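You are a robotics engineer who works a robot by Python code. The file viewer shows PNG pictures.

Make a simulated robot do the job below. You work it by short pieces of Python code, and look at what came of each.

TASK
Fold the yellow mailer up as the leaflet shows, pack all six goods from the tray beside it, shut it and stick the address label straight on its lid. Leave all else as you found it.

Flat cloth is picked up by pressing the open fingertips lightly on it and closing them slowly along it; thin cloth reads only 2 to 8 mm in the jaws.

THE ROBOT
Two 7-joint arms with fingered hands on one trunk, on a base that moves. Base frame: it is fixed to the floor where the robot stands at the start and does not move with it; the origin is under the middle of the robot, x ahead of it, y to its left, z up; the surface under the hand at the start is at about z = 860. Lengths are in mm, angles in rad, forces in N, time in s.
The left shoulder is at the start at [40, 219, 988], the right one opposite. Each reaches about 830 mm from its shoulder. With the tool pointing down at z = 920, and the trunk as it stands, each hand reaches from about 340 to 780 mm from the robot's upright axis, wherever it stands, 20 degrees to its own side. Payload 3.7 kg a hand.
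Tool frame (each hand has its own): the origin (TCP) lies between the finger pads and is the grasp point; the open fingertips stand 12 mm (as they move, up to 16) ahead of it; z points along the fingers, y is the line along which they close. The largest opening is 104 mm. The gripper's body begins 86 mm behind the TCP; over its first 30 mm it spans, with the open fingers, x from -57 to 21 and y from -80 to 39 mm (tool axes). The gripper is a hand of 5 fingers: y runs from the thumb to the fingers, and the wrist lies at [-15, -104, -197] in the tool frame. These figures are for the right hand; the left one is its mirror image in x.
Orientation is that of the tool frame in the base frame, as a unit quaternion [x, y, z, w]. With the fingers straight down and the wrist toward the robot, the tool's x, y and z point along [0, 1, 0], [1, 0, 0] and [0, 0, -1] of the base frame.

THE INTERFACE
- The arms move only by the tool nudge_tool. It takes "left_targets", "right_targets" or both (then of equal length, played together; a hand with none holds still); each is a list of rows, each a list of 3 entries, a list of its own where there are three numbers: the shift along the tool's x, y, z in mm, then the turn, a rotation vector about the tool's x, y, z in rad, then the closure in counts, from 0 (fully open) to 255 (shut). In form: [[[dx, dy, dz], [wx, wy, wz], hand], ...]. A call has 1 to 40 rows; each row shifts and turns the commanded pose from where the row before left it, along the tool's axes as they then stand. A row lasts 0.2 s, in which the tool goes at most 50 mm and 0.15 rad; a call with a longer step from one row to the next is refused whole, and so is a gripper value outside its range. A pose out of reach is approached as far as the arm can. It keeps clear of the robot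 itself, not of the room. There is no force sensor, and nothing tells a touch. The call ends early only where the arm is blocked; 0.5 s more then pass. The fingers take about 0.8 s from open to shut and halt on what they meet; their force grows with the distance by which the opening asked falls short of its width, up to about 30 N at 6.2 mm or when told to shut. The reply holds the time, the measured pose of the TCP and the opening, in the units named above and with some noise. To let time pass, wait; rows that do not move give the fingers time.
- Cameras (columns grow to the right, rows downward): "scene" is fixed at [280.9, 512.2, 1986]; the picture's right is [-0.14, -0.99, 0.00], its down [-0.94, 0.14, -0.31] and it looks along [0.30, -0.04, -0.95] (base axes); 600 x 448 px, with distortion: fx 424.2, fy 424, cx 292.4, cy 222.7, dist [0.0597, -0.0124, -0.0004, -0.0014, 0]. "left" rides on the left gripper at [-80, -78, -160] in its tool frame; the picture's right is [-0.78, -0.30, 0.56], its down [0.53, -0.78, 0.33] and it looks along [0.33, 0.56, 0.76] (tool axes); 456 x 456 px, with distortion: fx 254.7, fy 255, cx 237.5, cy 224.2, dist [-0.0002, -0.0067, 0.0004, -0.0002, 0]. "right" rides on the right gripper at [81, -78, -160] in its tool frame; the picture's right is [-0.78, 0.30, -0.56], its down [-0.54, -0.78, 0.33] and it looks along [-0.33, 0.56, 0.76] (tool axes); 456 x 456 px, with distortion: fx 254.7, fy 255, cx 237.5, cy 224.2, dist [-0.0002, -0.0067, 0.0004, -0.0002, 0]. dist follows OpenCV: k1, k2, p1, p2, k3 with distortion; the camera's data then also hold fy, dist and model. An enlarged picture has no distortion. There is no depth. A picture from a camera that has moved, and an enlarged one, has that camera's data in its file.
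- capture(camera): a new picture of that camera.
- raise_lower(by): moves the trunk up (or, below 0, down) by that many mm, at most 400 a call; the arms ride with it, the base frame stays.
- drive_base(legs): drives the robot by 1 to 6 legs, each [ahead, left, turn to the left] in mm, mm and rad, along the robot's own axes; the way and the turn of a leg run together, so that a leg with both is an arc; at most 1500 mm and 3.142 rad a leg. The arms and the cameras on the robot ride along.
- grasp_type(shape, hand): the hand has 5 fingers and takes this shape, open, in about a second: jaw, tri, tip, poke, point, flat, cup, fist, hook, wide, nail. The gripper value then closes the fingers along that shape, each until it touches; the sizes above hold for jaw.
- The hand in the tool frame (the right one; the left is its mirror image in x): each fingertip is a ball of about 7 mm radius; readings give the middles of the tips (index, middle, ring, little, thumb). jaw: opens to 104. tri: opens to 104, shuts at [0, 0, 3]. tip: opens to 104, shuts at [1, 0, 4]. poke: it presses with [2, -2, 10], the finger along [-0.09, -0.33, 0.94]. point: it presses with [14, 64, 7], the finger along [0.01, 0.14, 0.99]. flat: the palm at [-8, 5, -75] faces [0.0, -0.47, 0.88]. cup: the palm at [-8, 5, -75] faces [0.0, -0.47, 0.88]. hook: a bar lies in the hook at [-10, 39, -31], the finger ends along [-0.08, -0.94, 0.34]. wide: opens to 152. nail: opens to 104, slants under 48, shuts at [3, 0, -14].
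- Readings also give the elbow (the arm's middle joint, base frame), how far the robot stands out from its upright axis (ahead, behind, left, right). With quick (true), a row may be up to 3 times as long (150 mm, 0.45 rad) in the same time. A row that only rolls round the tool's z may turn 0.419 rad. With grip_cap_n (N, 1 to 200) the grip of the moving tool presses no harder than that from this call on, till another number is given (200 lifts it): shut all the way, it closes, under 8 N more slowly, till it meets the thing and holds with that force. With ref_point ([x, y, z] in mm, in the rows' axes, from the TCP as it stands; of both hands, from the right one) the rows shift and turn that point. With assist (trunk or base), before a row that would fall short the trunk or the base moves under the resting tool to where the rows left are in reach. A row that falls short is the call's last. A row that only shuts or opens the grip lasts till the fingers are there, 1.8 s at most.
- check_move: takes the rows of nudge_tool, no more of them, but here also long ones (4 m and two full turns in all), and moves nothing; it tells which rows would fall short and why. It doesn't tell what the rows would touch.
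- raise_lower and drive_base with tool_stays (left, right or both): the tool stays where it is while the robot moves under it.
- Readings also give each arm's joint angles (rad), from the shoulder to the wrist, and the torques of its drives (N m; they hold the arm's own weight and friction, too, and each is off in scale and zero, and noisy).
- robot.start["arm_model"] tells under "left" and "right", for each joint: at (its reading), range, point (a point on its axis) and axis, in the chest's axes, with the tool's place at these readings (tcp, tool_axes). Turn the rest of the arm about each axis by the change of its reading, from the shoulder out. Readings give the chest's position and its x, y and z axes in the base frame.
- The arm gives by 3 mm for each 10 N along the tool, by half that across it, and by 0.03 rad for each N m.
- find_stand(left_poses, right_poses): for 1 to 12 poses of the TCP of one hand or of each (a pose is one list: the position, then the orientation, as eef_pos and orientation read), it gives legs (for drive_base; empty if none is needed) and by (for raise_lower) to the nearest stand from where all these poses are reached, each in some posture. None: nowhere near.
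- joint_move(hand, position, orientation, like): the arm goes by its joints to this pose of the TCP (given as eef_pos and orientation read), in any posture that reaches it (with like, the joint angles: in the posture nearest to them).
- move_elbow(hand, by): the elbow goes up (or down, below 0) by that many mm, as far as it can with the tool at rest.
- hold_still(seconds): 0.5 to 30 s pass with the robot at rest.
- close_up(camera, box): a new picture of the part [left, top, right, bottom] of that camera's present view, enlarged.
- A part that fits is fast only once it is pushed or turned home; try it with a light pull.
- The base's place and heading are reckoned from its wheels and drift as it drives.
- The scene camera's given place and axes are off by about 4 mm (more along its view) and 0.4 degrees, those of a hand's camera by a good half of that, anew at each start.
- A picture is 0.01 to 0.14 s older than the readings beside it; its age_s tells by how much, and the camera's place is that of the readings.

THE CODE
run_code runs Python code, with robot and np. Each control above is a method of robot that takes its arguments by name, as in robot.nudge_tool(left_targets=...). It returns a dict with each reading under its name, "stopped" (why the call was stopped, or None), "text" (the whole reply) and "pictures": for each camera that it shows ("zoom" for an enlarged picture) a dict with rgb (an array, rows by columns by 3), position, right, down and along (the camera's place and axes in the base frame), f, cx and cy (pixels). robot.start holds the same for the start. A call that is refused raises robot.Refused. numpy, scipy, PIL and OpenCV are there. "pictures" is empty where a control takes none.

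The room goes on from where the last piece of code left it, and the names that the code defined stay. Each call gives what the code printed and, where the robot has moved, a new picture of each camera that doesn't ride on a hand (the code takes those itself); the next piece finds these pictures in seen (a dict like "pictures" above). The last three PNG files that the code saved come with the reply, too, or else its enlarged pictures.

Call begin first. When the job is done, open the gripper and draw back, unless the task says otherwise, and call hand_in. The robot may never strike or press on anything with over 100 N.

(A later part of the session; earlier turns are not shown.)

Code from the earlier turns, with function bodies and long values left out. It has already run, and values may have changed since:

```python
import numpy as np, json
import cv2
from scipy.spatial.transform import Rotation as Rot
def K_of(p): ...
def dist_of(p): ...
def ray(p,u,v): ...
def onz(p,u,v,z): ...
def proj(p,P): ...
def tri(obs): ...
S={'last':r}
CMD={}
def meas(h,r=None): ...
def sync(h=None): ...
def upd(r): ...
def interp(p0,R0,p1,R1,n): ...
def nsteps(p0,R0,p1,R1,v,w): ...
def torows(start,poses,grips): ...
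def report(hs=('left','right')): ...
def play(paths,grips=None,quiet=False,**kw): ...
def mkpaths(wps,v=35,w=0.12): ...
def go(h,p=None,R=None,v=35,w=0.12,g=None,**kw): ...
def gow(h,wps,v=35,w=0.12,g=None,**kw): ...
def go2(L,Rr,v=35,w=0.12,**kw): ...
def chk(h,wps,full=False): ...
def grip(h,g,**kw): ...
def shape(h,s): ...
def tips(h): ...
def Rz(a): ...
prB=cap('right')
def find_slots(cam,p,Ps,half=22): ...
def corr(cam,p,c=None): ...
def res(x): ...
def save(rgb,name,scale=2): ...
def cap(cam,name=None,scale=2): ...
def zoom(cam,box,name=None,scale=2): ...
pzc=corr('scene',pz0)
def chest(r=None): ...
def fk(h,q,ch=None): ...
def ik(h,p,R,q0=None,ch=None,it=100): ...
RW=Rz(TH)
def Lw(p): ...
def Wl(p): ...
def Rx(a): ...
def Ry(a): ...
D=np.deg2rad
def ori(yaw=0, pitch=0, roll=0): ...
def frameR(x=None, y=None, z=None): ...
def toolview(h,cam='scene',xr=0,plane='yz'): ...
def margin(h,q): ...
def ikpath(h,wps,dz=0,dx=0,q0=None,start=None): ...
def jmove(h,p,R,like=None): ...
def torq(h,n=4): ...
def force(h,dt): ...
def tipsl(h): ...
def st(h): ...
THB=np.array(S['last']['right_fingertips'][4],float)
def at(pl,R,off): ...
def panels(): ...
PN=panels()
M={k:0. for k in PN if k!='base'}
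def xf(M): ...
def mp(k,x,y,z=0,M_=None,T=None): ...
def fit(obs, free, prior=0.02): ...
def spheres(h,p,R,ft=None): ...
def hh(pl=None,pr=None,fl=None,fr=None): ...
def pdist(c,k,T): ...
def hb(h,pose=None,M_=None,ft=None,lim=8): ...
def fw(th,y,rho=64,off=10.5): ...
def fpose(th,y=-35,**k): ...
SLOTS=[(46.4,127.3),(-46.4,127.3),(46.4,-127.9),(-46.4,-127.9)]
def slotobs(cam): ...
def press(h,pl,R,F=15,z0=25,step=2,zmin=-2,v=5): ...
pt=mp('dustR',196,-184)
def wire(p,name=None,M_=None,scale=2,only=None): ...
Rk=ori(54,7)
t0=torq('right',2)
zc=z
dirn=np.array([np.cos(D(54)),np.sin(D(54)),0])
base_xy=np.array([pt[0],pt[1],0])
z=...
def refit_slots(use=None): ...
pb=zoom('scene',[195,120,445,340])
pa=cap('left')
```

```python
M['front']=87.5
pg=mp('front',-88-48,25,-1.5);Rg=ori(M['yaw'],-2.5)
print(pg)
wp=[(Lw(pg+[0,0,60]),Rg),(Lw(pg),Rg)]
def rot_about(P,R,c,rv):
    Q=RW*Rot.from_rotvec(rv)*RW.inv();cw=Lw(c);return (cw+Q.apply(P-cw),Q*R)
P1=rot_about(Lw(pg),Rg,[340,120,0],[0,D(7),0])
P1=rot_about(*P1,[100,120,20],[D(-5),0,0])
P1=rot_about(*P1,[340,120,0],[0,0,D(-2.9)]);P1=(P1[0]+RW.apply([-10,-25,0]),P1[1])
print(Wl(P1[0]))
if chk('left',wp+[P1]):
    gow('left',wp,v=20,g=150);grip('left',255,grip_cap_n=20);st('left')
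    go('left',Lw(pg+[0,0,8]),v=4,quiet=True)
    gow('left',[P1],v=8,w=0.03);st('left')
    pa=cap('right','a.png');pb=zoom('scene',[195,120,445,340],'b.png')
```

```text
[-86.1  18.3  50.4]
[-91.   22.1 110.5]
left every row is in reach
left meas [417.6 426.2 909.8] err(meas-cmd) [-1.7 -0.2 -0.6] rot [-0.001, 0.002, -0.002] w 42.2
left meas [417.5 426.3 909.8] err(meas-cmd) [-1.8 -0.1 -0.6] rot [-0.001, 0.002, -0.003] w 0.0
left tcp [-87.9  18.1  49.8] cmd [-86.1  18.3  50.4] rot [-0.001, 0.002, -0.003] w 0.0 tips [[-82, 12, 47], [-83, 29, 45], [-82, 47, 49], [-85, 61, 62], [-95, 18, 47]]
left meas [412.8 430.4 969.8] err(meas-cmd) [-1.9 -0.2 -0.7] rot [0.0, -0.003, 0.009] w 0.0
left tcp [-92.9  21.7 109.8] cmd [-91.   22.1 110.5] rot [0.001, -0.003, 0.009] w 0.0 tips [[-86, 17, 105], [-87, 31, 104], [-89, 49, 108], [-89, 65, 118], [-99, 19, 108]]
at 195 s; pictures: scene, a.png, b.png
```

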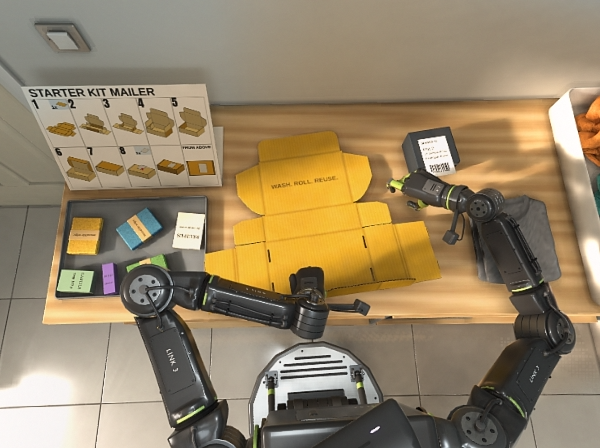

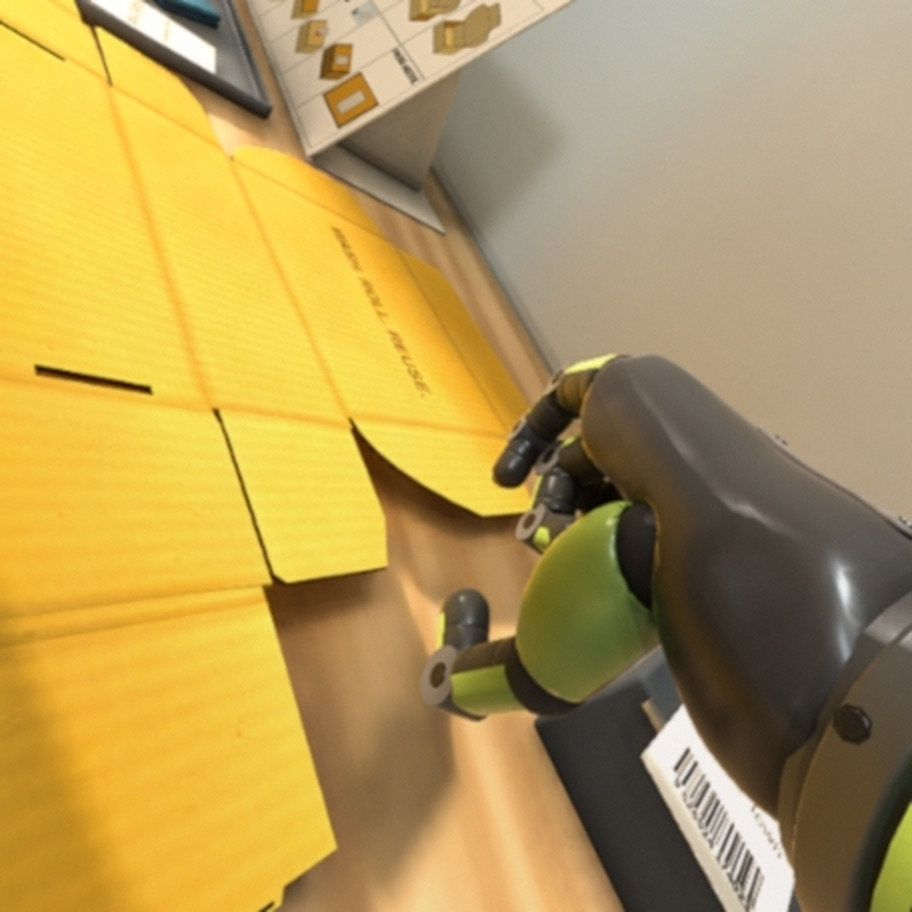

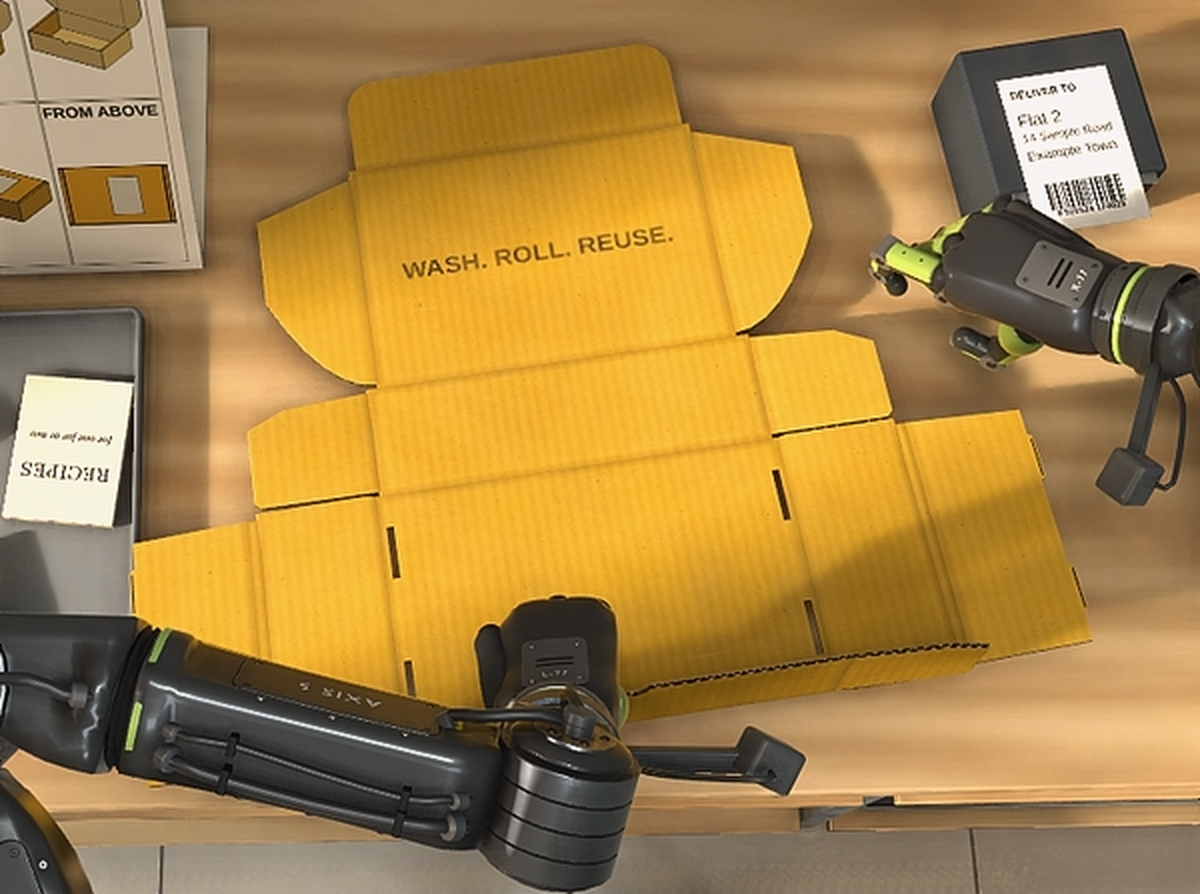

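```python
fit([(pb,775,470,'base',64.3,-127.7),(pb,786,519,'base',28.5,-127.7),(pb,808,600,'base',-28.5,-127.7),(pb,818,654,'base',-64.3,-127.7),(pb,390,527,'base',64.3,127.3),(pb,397,578,'base',28.5,127.3),(pb,407,661,'base',-28.5,127.3),
 (pa,150,389,'base',64.3,-127.7),(pa,37,370,'base',28.5,-127.7),(pa,352,420,'lid',168,-123.5),(pb,737,333,'lid',168,-123.5),(pa,484,516,'dustR',244,-192.5),(pb,811,222,'dustR',244,-192.5),(pb,792,148,'dustR',305,-192.5),
 (pb,350,173,'lid',335.5,123.5),(pb,688,124,'lid',335.5,-123.5),(pa,231,156,'lid',168,123.5),(pa,336,846,'innerR',81,-295),(pb,1018,410,'innerR',81,-295),(pb,1091,641,'innerR',-81,-295),(pb,134,544,'innerL',81,295),(pa,387,567,'earBR',148,-213),(pb,874,340,'earBR',148,-213)],['x','y','z','yaw','rx','ry','back','lid','dustR','sideR','sideL'],prior=0.05)
wire(pa,'a.png');wire(pb,'b.png')
for k,x,y in [('dustR',205,-172),('dustR',244,-192),('dustR',305,-192),('earBR',159,-190),('innerL',81,298),('innerL',-81,298),('tuck',409,97),('lid',335,123)]: print(k,mp(k,x,y,-3))
for n,(u,v),z in [('trayFR',(143,316),35),('trayNR',(133,690),35),('dispBaseL',(968,236),0)]: print(n,Wl(onz(pzc,u/2,v/2,860+z)))
```

```text
{'x': -9.5, 'y': 2.2, 'z': 48.7, 'yaw': 4.8, 'rx': -0.8, 'ry': 8.7, 'back': 0.8, 'lid': 2.1, 'dustR': 0.1, 'sideR': -0.0, 'sideL': -2.5} res [0.6 0.9 1.  1.7 0.9 1.  0.7 0.4 1.  1.2 0.8 1.8 0.6 0.6 1.7 0.9 1.6 0.9
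 0.5 0.6 1.  0.1 1.2]
dustR [ 207.3 -152.1   20.2]
dustR [ 247.7 -168.7   16.6]
dustR [ 308.2 -163.6   10.5]
earBR [ 163.2 -173.9   25.4]
innerL [ 43.  305.2  21.8]
innerL [-116.5  291.8   46.5]
tuck [386.4 133.1  -4.2]
lid [310.8 152.7   2.8]
trayFR [199.2 293.2  35. ]
trayNR [-53.2 300.   35. ]
dispBaseL [ 238.1 -283.6    0. ]
at 195 s; pictures: a.png, b.png
```

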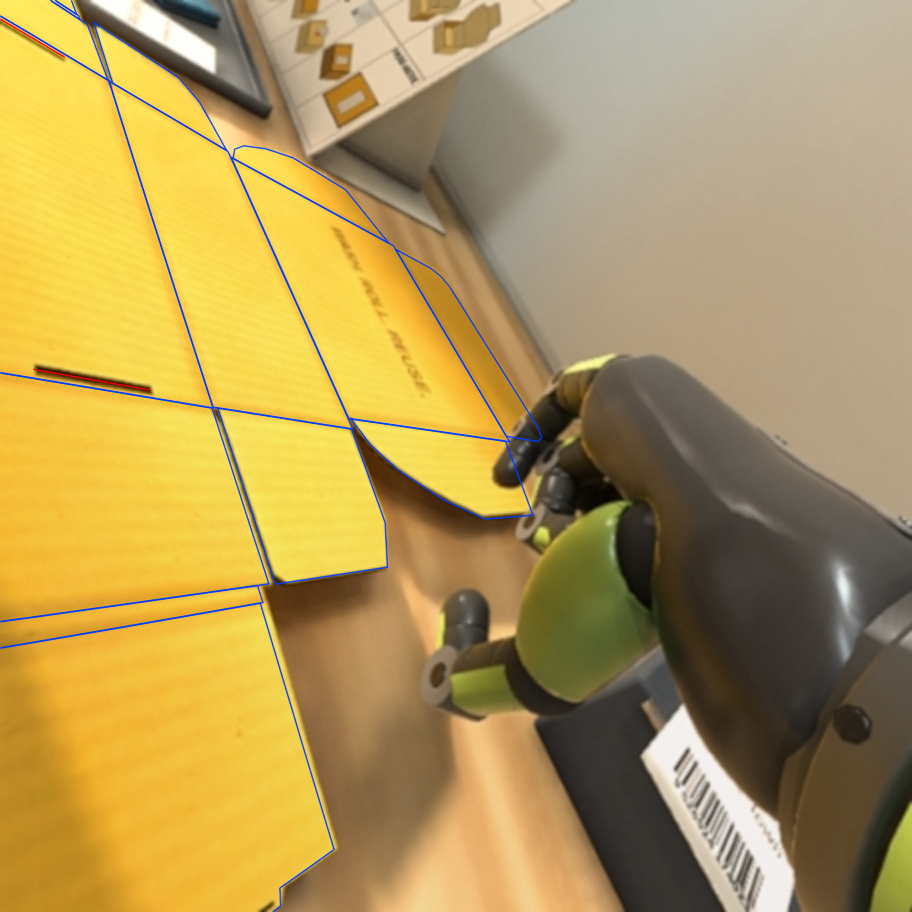

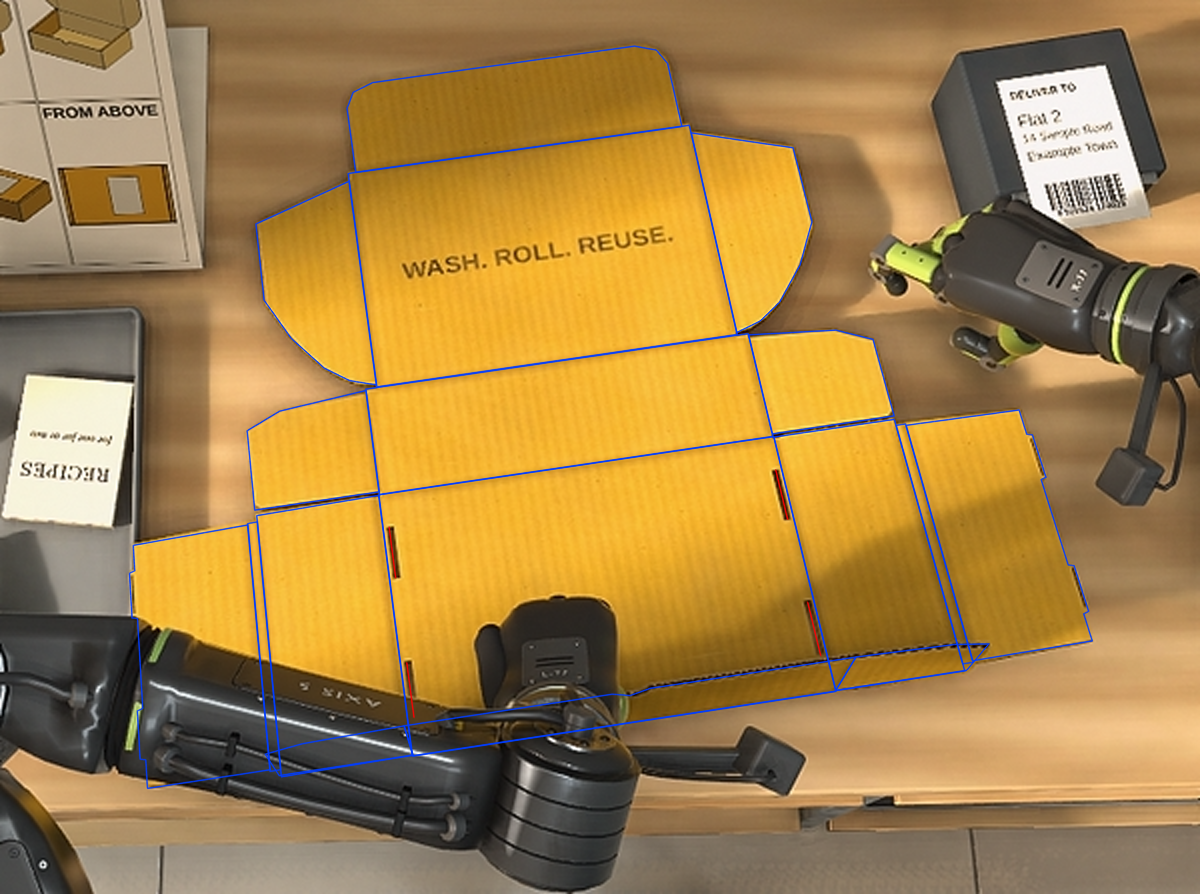

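```python
p,R=CMD['left']
P2=rot_about(p,R,Wl(p),[0,0,D(-5)]);P2=rot_about(*P2,Wl(p),[0,D(2),0]);P2=(P2[0]+RW.apply([3,-22,18]),P2[1])
gow('left',[P2],v=6,w=0.03);st('left')
pa=cap('right');pb=zoom('scene',[195,120,445,340])
M.update(z=62,ry=10.7,y=-15,yaw=6)
wire(pa,'a.png');wire(pb,'b.png')
```

```text
left meas [415.  407.4 987.2] err(meas-cmd) [-0.8 -1.  -1.3] rot [-0.0, 0.0, 0.002] w 0.0
left tcp [-88.7  -1.  127.2] cmd [-88.    0.1 128.5] rot [-0.0, 0.0, 0.002] w 0.0 tips [[-82, -11, 122], [-85, 8, 122], [-83, 25, 125], [-80, 42, 135], [-95, -4, 126]]
at 196 s; pictures: scene, a.png, b.png
```

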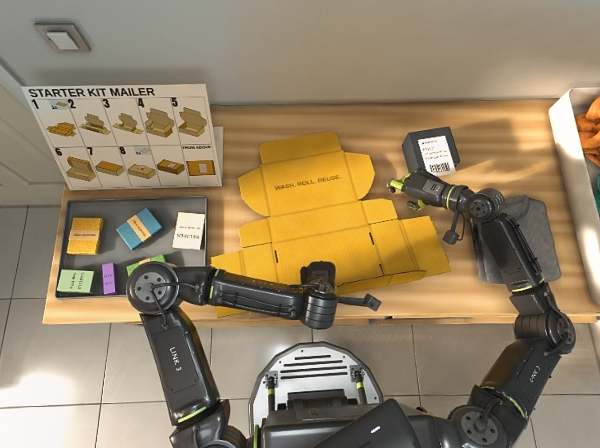

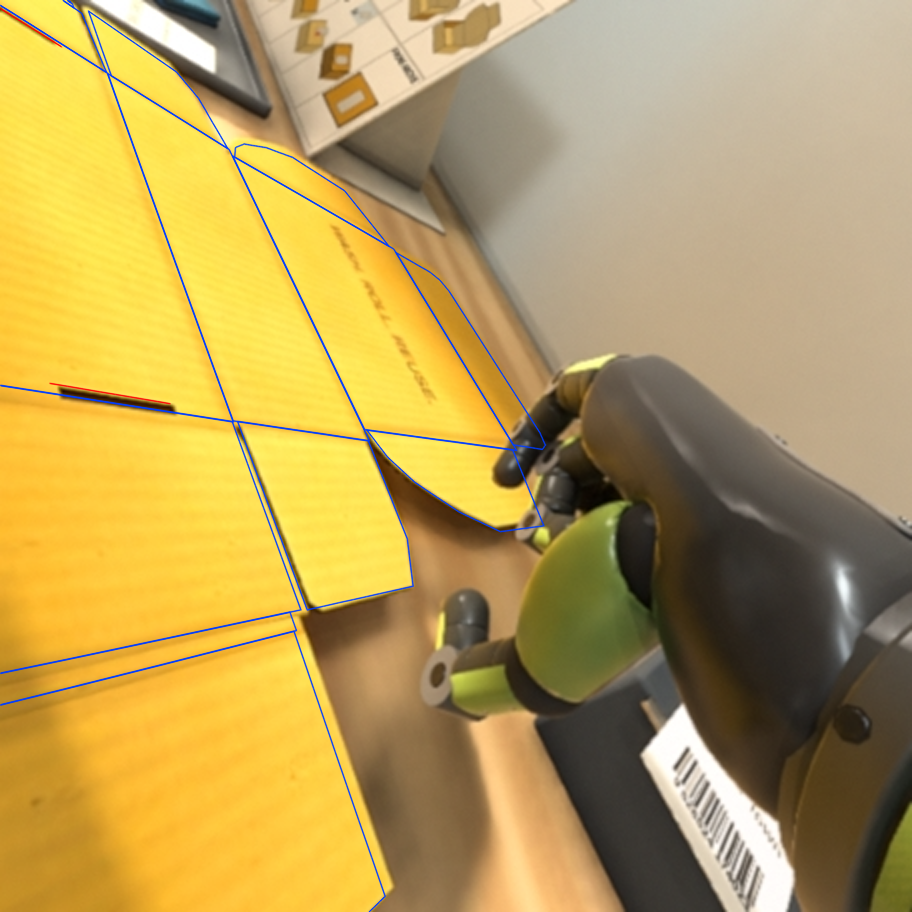

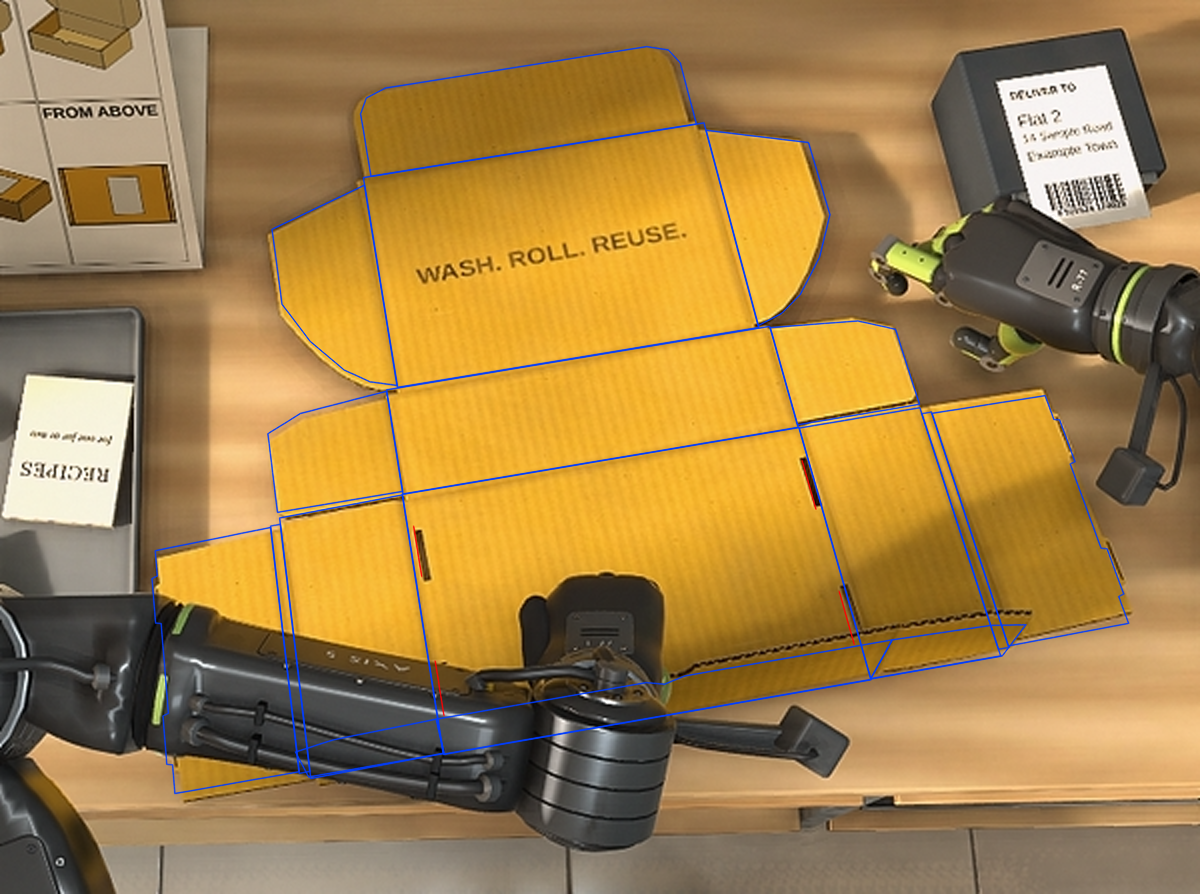

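```python
M.update(y=-16.5,yaw=6.5,z=61.5,rx=-1.2)
prBc=corr('right',prB)
def tri2(*obs):
    X,e=tri([(p,(u+.5)/2-.5,(v+.5)/2-.5) for p,u,v in obs]);return Wl(X),e
for n,a,b in [('labTL',(996,82),(463,310)),('labTR',(1106,66),(525,351)),('labBL',(1040,234),(428,405)),('labBR',(1150,217),(503,450)),('topTL',(962,52),(451,282)),('topTR',(1124,30),(541,343)),('baseNL',(968,236),(384,398))]:
    print(n,*tri2((pzc,*a),(prBc,*b)))
print(tri2((pzc,1040,234),(pa,643,751)),tri2((pzc,968,236),(pa,536,722)))
Rk=ori(66,20)
a=mp('dustR',208,-200,0);b=mp('dustR',222,-163,0);print(a,b)
for q in (a,b):
    P=at([q[0],q[1],12],Rk,THB);print(hb('right',P,lim=15));print(spheres('right',*P)[0][[0,1,2,3,11]])
```

```text
labTL [ 318.1 -294.9   78.2] [1.81, 1.81]
labTR [ 320.9 -366.6   85.8] [0.1, 0.1]
labBL [ 202.9 -304.4   82.3] [0.87, 0.87]
labBR [ 209.8 -379.2   83.2] [1.57, 1.57]
topTL [ 344.5 -275.3   73. ] [0.23, 0.23]
topTR [ 348.8 -383.1   83.1] [1.46, 1.46]
baseNL [ 238.  -283.8    4.1] [2.03, 2.03]
(array([ 204.1, -304.7,   78.5]), [0.18, 0.18]) (array([ 237. , -282.3,    3.8]), [0.3, 0.3])
[ 217.5 -191.8   30.3] [ 226.9 -153.5   27.7]
{'dustR': (-3, 17), 'table': (4, 33)}
[[ 175.5 -325.4  149.8]
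 [ 188.9 -295.4  138.4]
 [ 202.1 -265.6  116.2]
 [ 214.2 -238.6   99.3]
 [  96.  -255.8  139.9]]
{'lid': (0, 17), 'dustR': (-1, 32), 'table': (4, 33)}
[[ 185.  -287.1  149.8]
 [ 198.3 -257.   138.4]
 [ 211.6 -227.3  116.2]
 [ 223.6 -200.3   99.3]
 [ 105.4 -217.5  139.9]]
at 196 s; pictures: none, as the robot has not moved
```

```python
Rk=ori(58,27)
a=mp('dustR',203,-196,0);b=mp('dustR',222,-162,0)
wp=[at([a[0]-5,a[1]-10,70],Rk,THB),at([a[0],a[1],13],Rk,THB),at([b[0],b[1],13],Rk,THB)]
for P in wp: print(hb('right',P,lim=15),spheres('right',*P)[0][[0,1,2]].ravel())
if chk('right',wp):
    gow('right',wp[:1],v=20);gow('right',wp[1:],v=8);st('right')
    pa=cap('right');wire(pa,'a.png');cap('left','b.png')
```

```text
{} [ 138.6 -338.2  189.8  156.6 -309.4  182.5  175.2 -279.7  164.4]
{'dustR': (5, 17), 'table': (5, 33)} [ 143.6 -328.2  132.8  161.6 -299.4  125.5  180.2 -269.7  107.4]
{'lid': (8, 17), 'dustR': (0, 32), 'table': (5, 33)} [ 158.3 -292.3  132.8  176.4 -263.5  125.5  194.9 -233.8  107.4]
right every row is in reach
right meas [715.3 210.9 932.3] err(meas-cmd) [2.4 0.4 2.7] rot [-0.001, -0.002, -0.001] w 42.5
right meas [737.3 254.4 873.4] err(meas-cmd) [ 0.8 -0.1  0.8] rot [-0.002, -0.002, 0.001] w 43.4
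right tcp [ 245.5 -125.9   13.4] cmd [ 244.7 -125.8   12.6] rot [-0.002, -0.002, 0.001] w 43.4 tips [[255, -110, 39], [240, -152, 53], [250, -165, 60], [257, -175, 66], [227, -153, 14]]
at 201 s; pictures: scene, a.png, b.png
```

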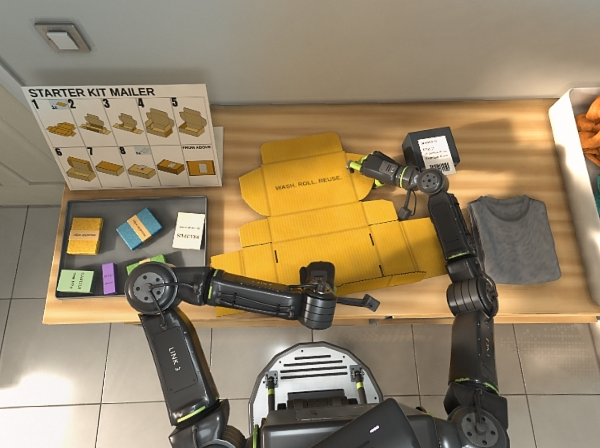

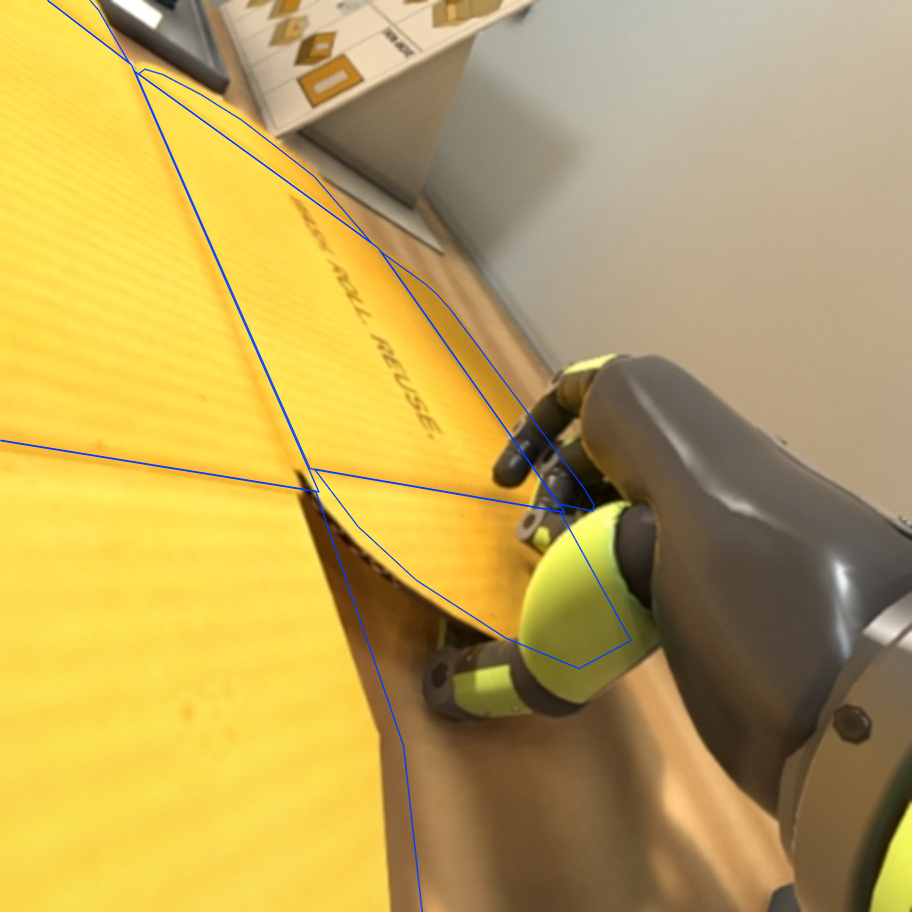

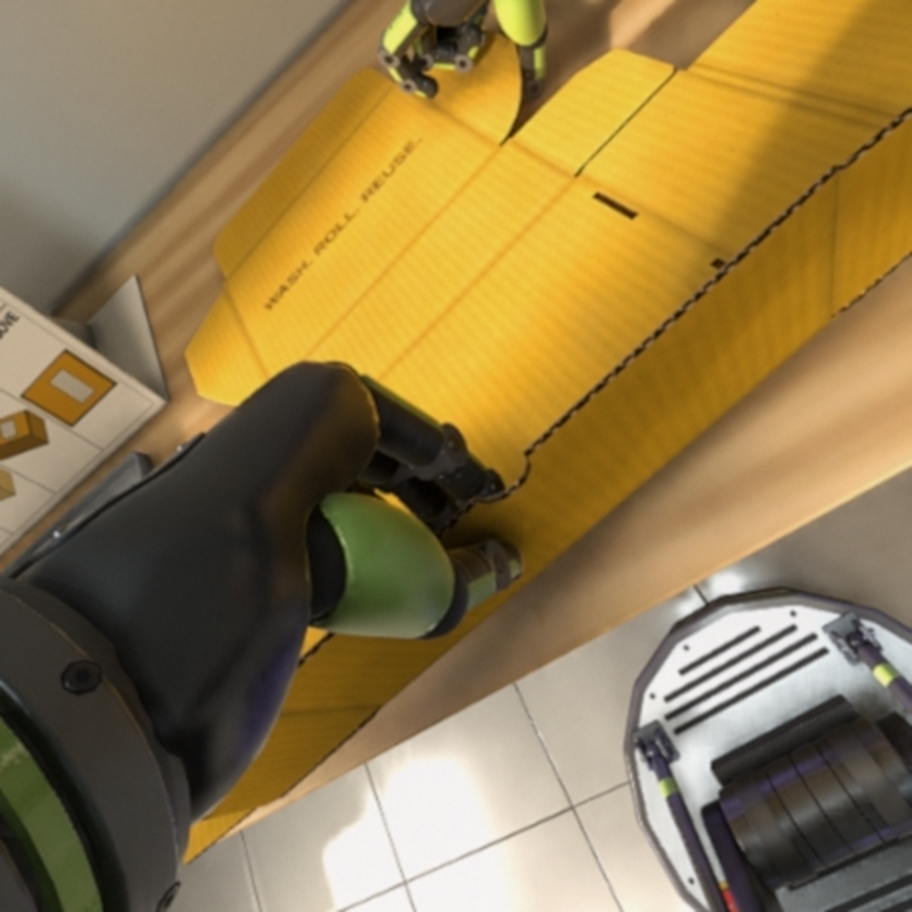

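```python
pc=Wl(CMD['left'][0])
pd=np.array([pc[0]-15,pc[1]-3,52.5])
gow('left',[(Lw(pd),ori(3,-1))],v=7,w=0.03);st('left')
grip('left',150,quiet=True)
go('left',Lw(pd+[0,0,55]),v=15,quiet=True)
M.update(z=2.5,rx=0,ry=0,back=6,lid=0,sideL=0,x=-15)
refit_slots()
pb=zoom('scene',[195,120,445,340]);wire(pb,'b.png');wire(cap('right'),'a.png');wire(cap('left'),'c.png')
```

```text
left meas [399.7 405.4 912.7] err(meas-cmd) [-0.9 -1.3  0.2] rot [0.007, -0.002, -0.001] w 0.0
left tcp [-103.8   -4.3   52.7] cmd [-103.    -2.9   52.5] rot [0.007, -0.001, -0.001] w 0.0 tips [[-97, -13, 50], [-99, 6, 48], [-101, 23, 53], [-104, 37, 66], [-111, -7, 50]]
scene 0 3.75 2.25 136
scene 2 11.25 1.75 146
{0: array([ 15.3, 111.5,   3. ]), 2: array([  51., -143.,    3.])}
[-12.8 -21.9] 7.987519782156565 0.8584225451755003
at 207 s; pictures: scene, b.png, a.png, c.png
```

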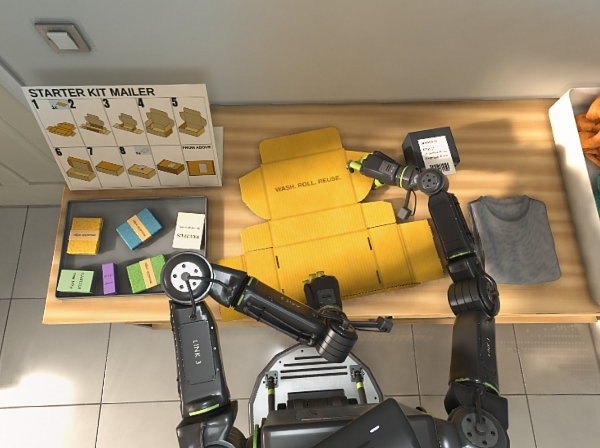

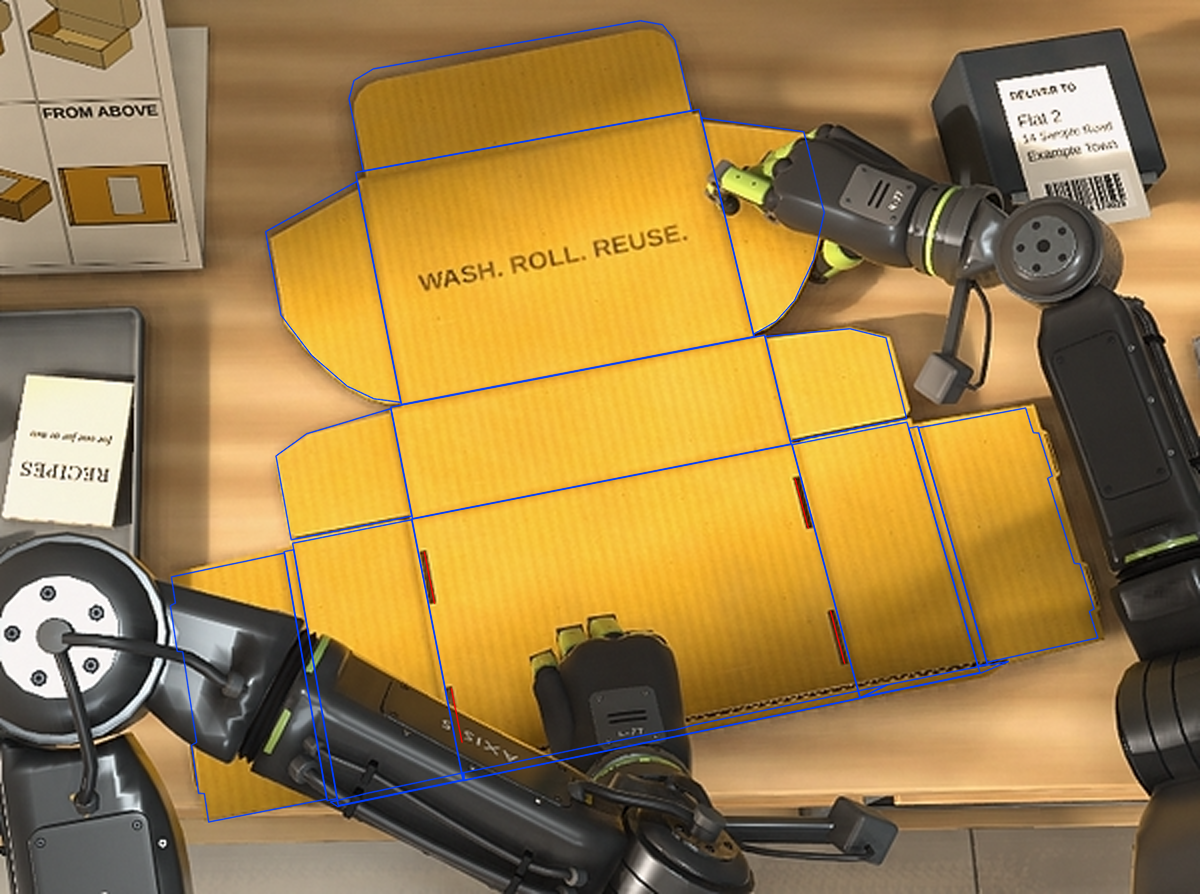

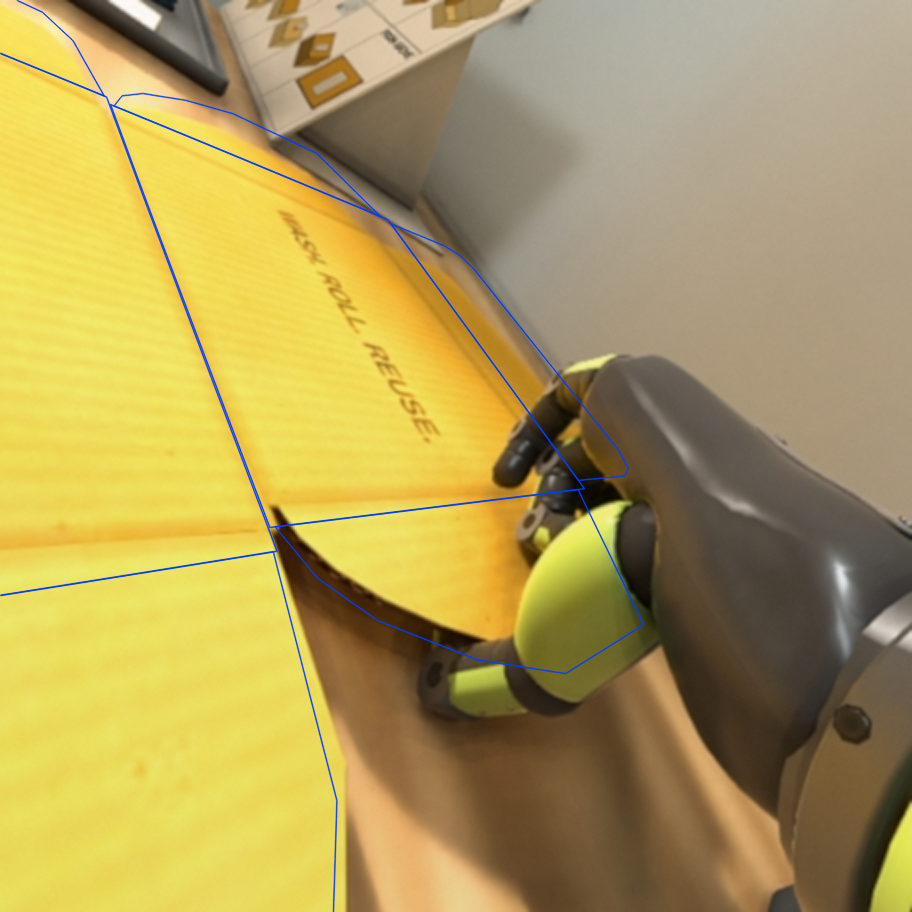

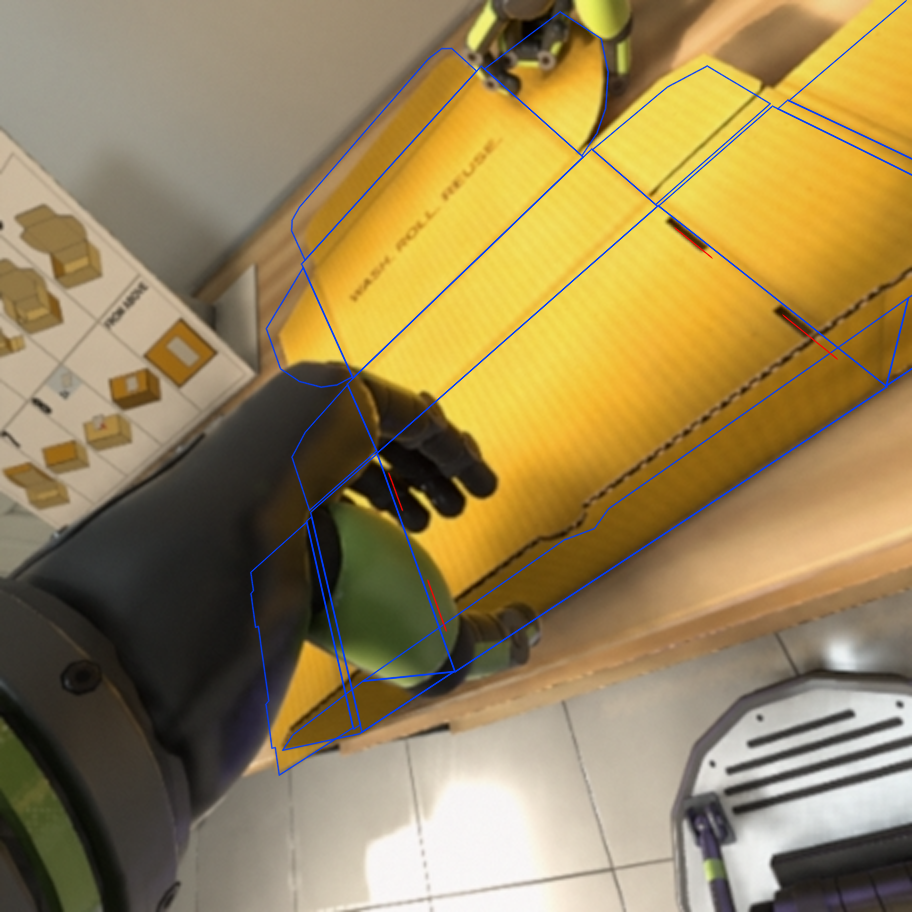

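```python
RH=ori(-22,0);ph=mp('base',0,0)
gow('left',[(Lw([-70,-10,120]),ori(-10,0)),(Lw([ph[0],ph[1],100]),RH),(Lw([ph[0],ph[1],45]),RH)],g=90,v=25)
press('left',ph[:2],RH,16,z0=30)
print(S['last']['left_joint angles'],Wl(S['last']['left_elbow']))
refit_slots()
pl_=cap('left');pr_=cap('right');pb=zoom('scene',[195,120,445,340])
M.update(back=5,lid=0,dustR=8)
wire(pb,'b.png');wire(pr_,'a.png');wire(pl_,'c.png');st('right')
```

```text
left meas [490.7 380.4 902.8] err(meas-cmd) [ 1.9  0.3 -2.2] rot [0.005, 0.003, 0.002] w 66.9
press left z 8 F [  0.4  -2.5 -16.8]
left tcp [-11.9 -21.3  13.9] cmd [-12.8 -21.9   8. ] rot [0.0, -0.007, 0.004] w 66.8 tips [[24, -42, 10], [29, -25, 9], [36, -12, 14], [44, 3, 27], [-52, -5, 11]]
[1.546, 0.344, -1.831, 2.03, 0.756, -1.243, 1.515] [-91.1 316.3 281.9]
scene 0 4.75 7.0 117
scene 2 3.25 7.75 87
{0: array([ 15.1, 111.6,   3. ]), 2: array([  48.4, -140.8,    3. ])}
[-14.3 -20.4] 7.512922419421216 0.3321472936064538
right tcp [ 244.6 -125.5   12.8] cmd [ 244.7 -125.8   12.6] rot [-0.002, -0.002, 0.001] w 43.8 tips [[254, -109, 38], [239, -152, 53], [249, -165, 59], [256, -175, 65], [225, -153, 12]]
at 216 s; pictures: scene, b.png, a.png, c.png
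```

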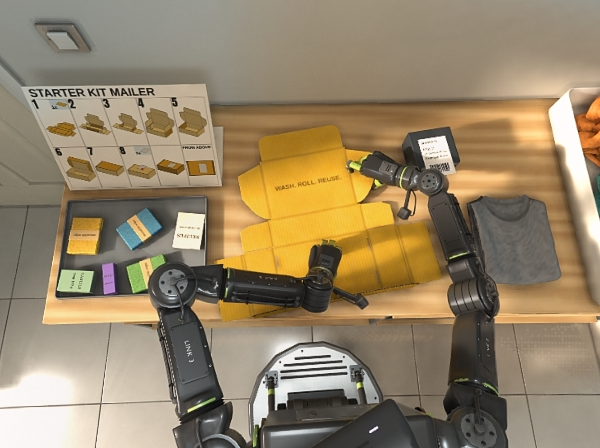

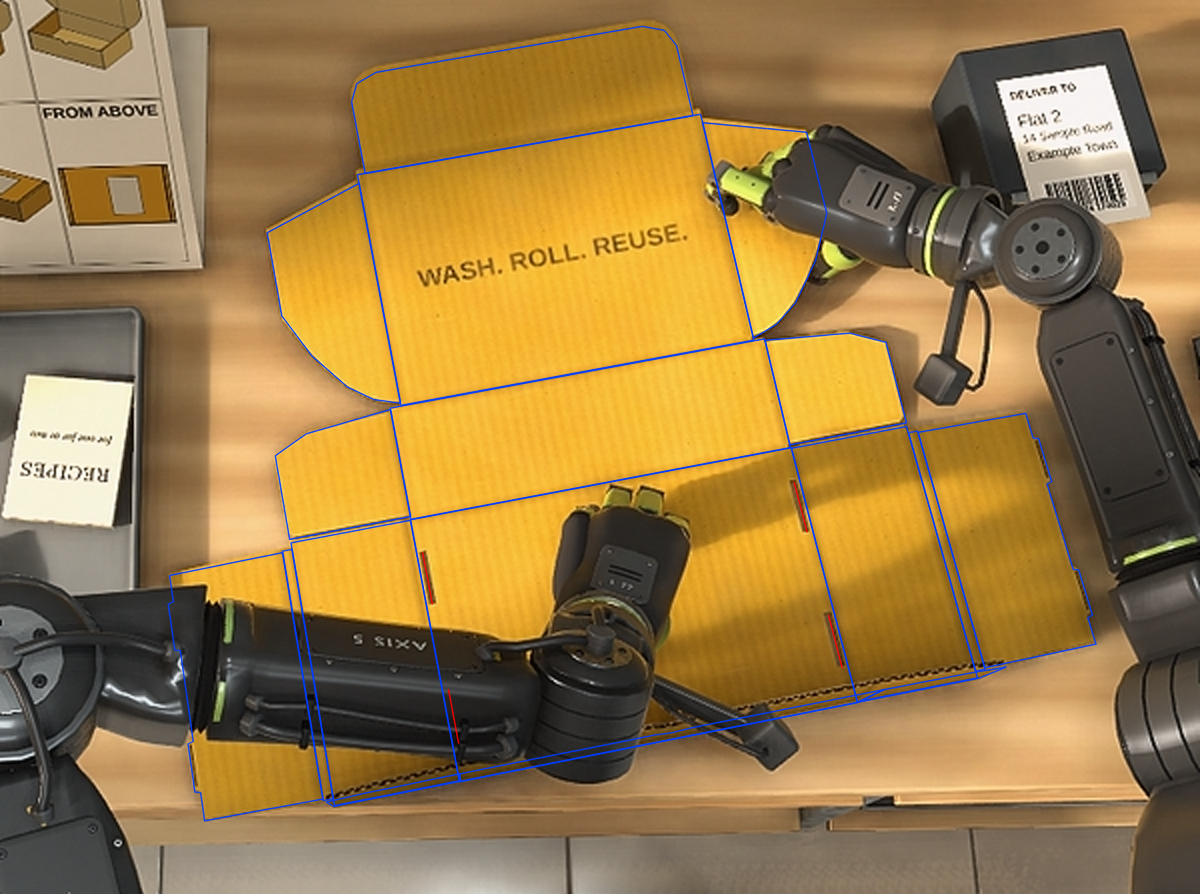

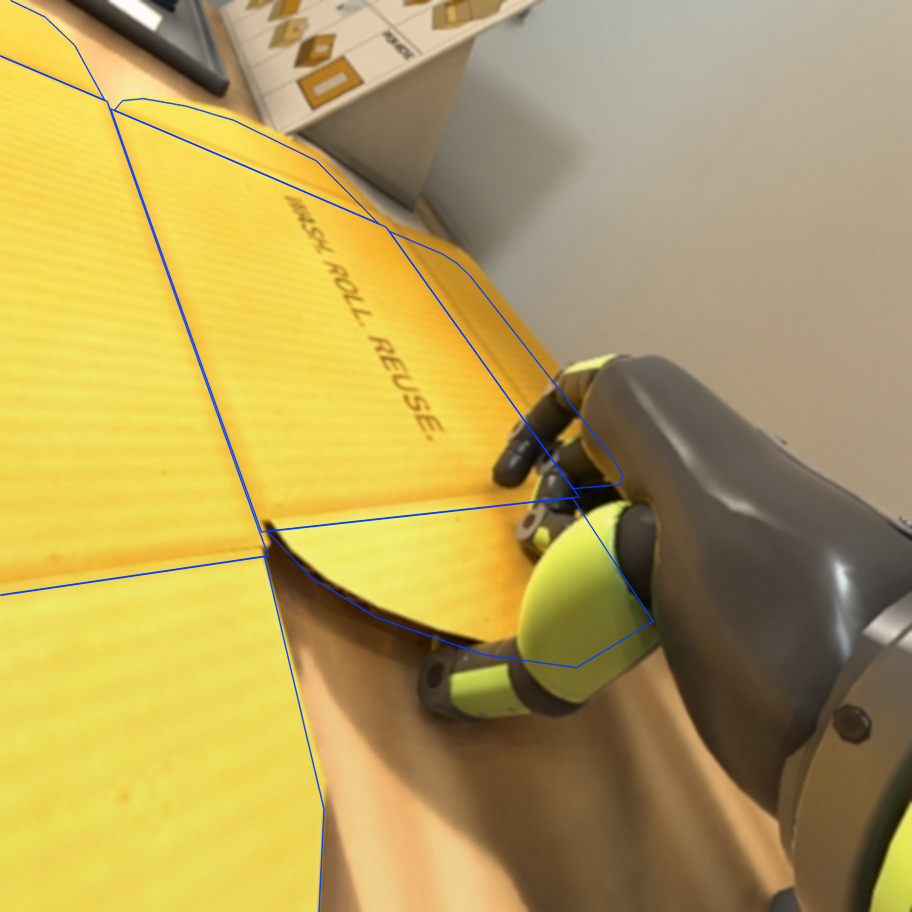

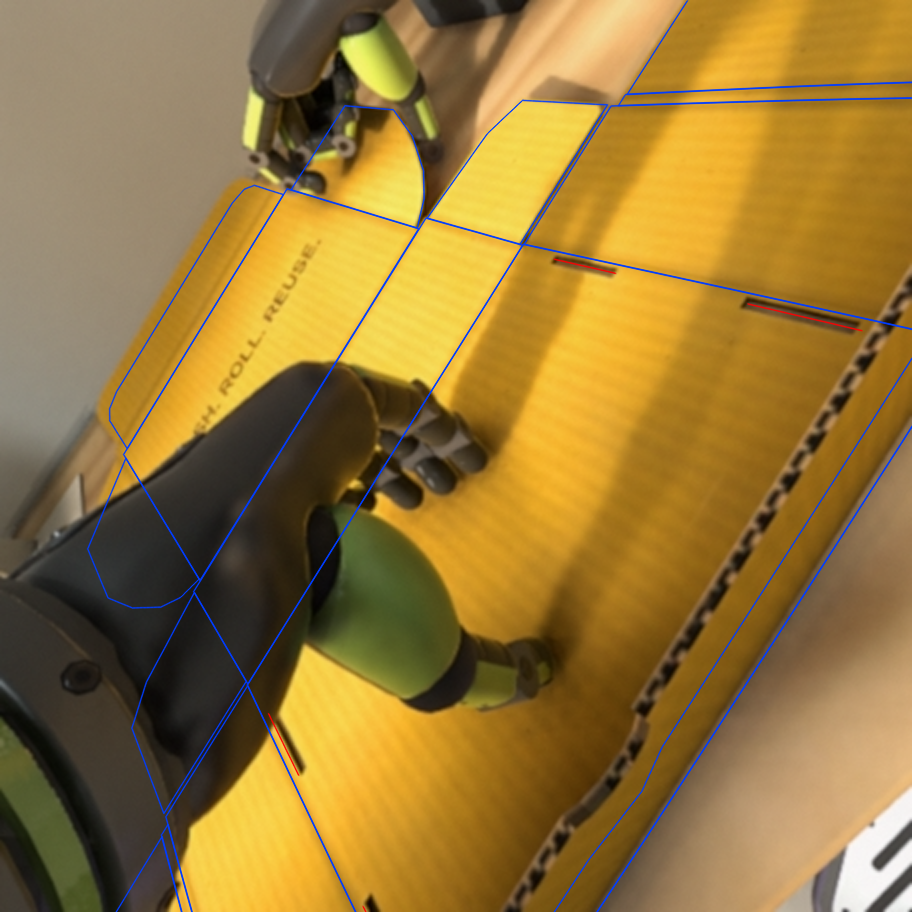

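```python
M['front']=91
def Mback(th): return dict(M,back=th,lid=min(13,0.3*th),dustR=min(15,8+0.2*th))
def bo(yaw,pit,roll_y):
    return RW*Rz(D(M['yaw']))*Ry(-D(roll_y))*RW.inv()*ori(yaw,pit)
def bpose(th,yaw,pit,ry,fx=221,fy=-164):
    return at(mp('dustR',fx,fy,-10.5,M_=Mback(th)),bo(yaw,pit,ry),THB)
plan=[(5,50.5,28,0),(10,55,32,4),(20,63,38,12),(30,72,42,22),(40,80,45,32),(50,86,47,42),(60,90,48,52),(75,95,48,66),(90,100,48,80),(105,105,48,95)]
wp=[bpose(*p) for p in plan]
for p,P,(q,e,w) in zip(plan,wp,ikpath('right',wp)):
    c,r_=spheres('right',*P)
    print(p,hb('right',P,Mback(p[0]),lim=12),'wrist',c[0],'cam',c[11],np.round(q,2).tolist(),round(e,3))
```

```text
(5, 50.5, 28, 0) {'lid': (11, 17), 'dustR': (0, 32), 'table': (3, 33)} wrist [ 156.6 -296.8  128.6] cam [  88.1 -215.9  123.2] [1.01, 0.41, -0.74, 0.8, 1.82, -0.93, -1.2] 0.0
(10, 55, 32, 4) {'dustR': (1, 33)} wrist [ 155.6 -310.   125.1] cam [  81.4 -234.3  117.5] [0.99, 0.41, -0.66, 0.79, 1.92, -0.99, -1.38] 0.0
(20, 63, 38, 12) {'dustR': (1, 33)} wrist [ 157.  -329.   124.2] cam [  74.3 -264.2  108.8] [0.97, 0.41, -0.55, 0.76, 2.05, -1.15, -1.65] 0.0
(30, 72, 42, 22) {'dustR': (1, 33)} wrist [ 161.8 -342.2  130.7] cam [  73.8 -290.9  100.8] [0.99, 0.4, -0.5, 0.72, 2.12, -1.34, -1.88] 0.001
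(40, 80, 45, 32) {'dustR': (1, 33)} wrist [ 162.8 -349.7  143.6] cam [  75.3 -311.2   97.5] [0.99, 0.42, -0.48, 0.74, 2.16, -1.49, -2.05] 0.0
(50, 86, 47, 42) {'dustR': (1, 33)} wrist [ 155.9 -353.5  157.6] cam [  74.6 -324.6   95.7] [0.97, 0.45, -0.46, 0.84, 2.17, -1.57, -2.17] 0.0
(60, 90, 48, 52) {'dustR': (1, 33)} wrist [ 139.2 -356.1  170. ] cam [  68.7 -332.8   94.1] [0.9, 0.5, -0.43, 1.0, 2.17, -1.59, -2.28] 0.0
(75, 95, 48, 66) {'dustR': (1, 33)} wrist [ 102.4 -358.8  185.2] cam [  52.3 -341.9   93.2] [0.78, 0.59, -0.38, 1.26, 2.16, -1.56, -2.42] 0.0
(90, 100, 48, 80) {'dustR': (1, 33)} wrist [  59.1 -360.9  191.4] cam [  33.4 -350.    89. ] [0.64, 0.67, -0.31, 1.49, 2.13, -1.51, -2.59] 0.0
(105, 105, 48, 95) {'dustR': (1, 33)} wrist [  10.7 -362.4  185.1] cam [  13.3 -357.    79.1] [0.45, 0.73, -0.22, 1.7, 2.07, -1.44, -2.82] 0.0
at 216 s; pictures: none, as the robot has not moved
```

```python
if chk('right',wp[1:]):
    t0=torq('right',1)
    for p,P in list(zip(plan,wp))[1:7]:
        if not gow('right',[P],v=8,w=0.05,quiet=True): break
        print(p[0],tipsl('right')[4],Wl(P[0]+P[1].apply(THB)))
    M.update(Mback(60))
    pl_=cap('left');pr_=cap('right');pb=zoom('scene',[195,120,445,340])
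    wire(pb,'b.png');wire(pr_,'a.png');wire(pl_,'c.png');st('right')
```

```text
right every row is in reach
10 [ 221.9 -154.    23.5] [ 224.5 -155.5   25.2]
20 [ 214.6 -157.    49.7] [ 217.  -156.6   51.6]
30 [ 203.5 -158.7   74.7] [ 204.2 -158.3   75.7]
40 [ 185.3 -160.7   95.5] [ 187.2 -160.6   96.1]
50 [ 168.4 -163.8  109.7] [ 168.8 -163.   111.3]
60 [ 149.  -166.2  120.6] [ 148.9 -165.6  122.7]
right tcp [ 136.8 -136.3  129.7] cmd [ 136.9 -136.9  130.3] rot [0.004, 0.001, -0.0] w 43.4 tips [[112, -131, 148], [125, -176, 154], [133, -183, 169], [137, -189, 180], [149, -166, 121]]
at 225 s; pictures: scene, b.png, a.png, c.png
```

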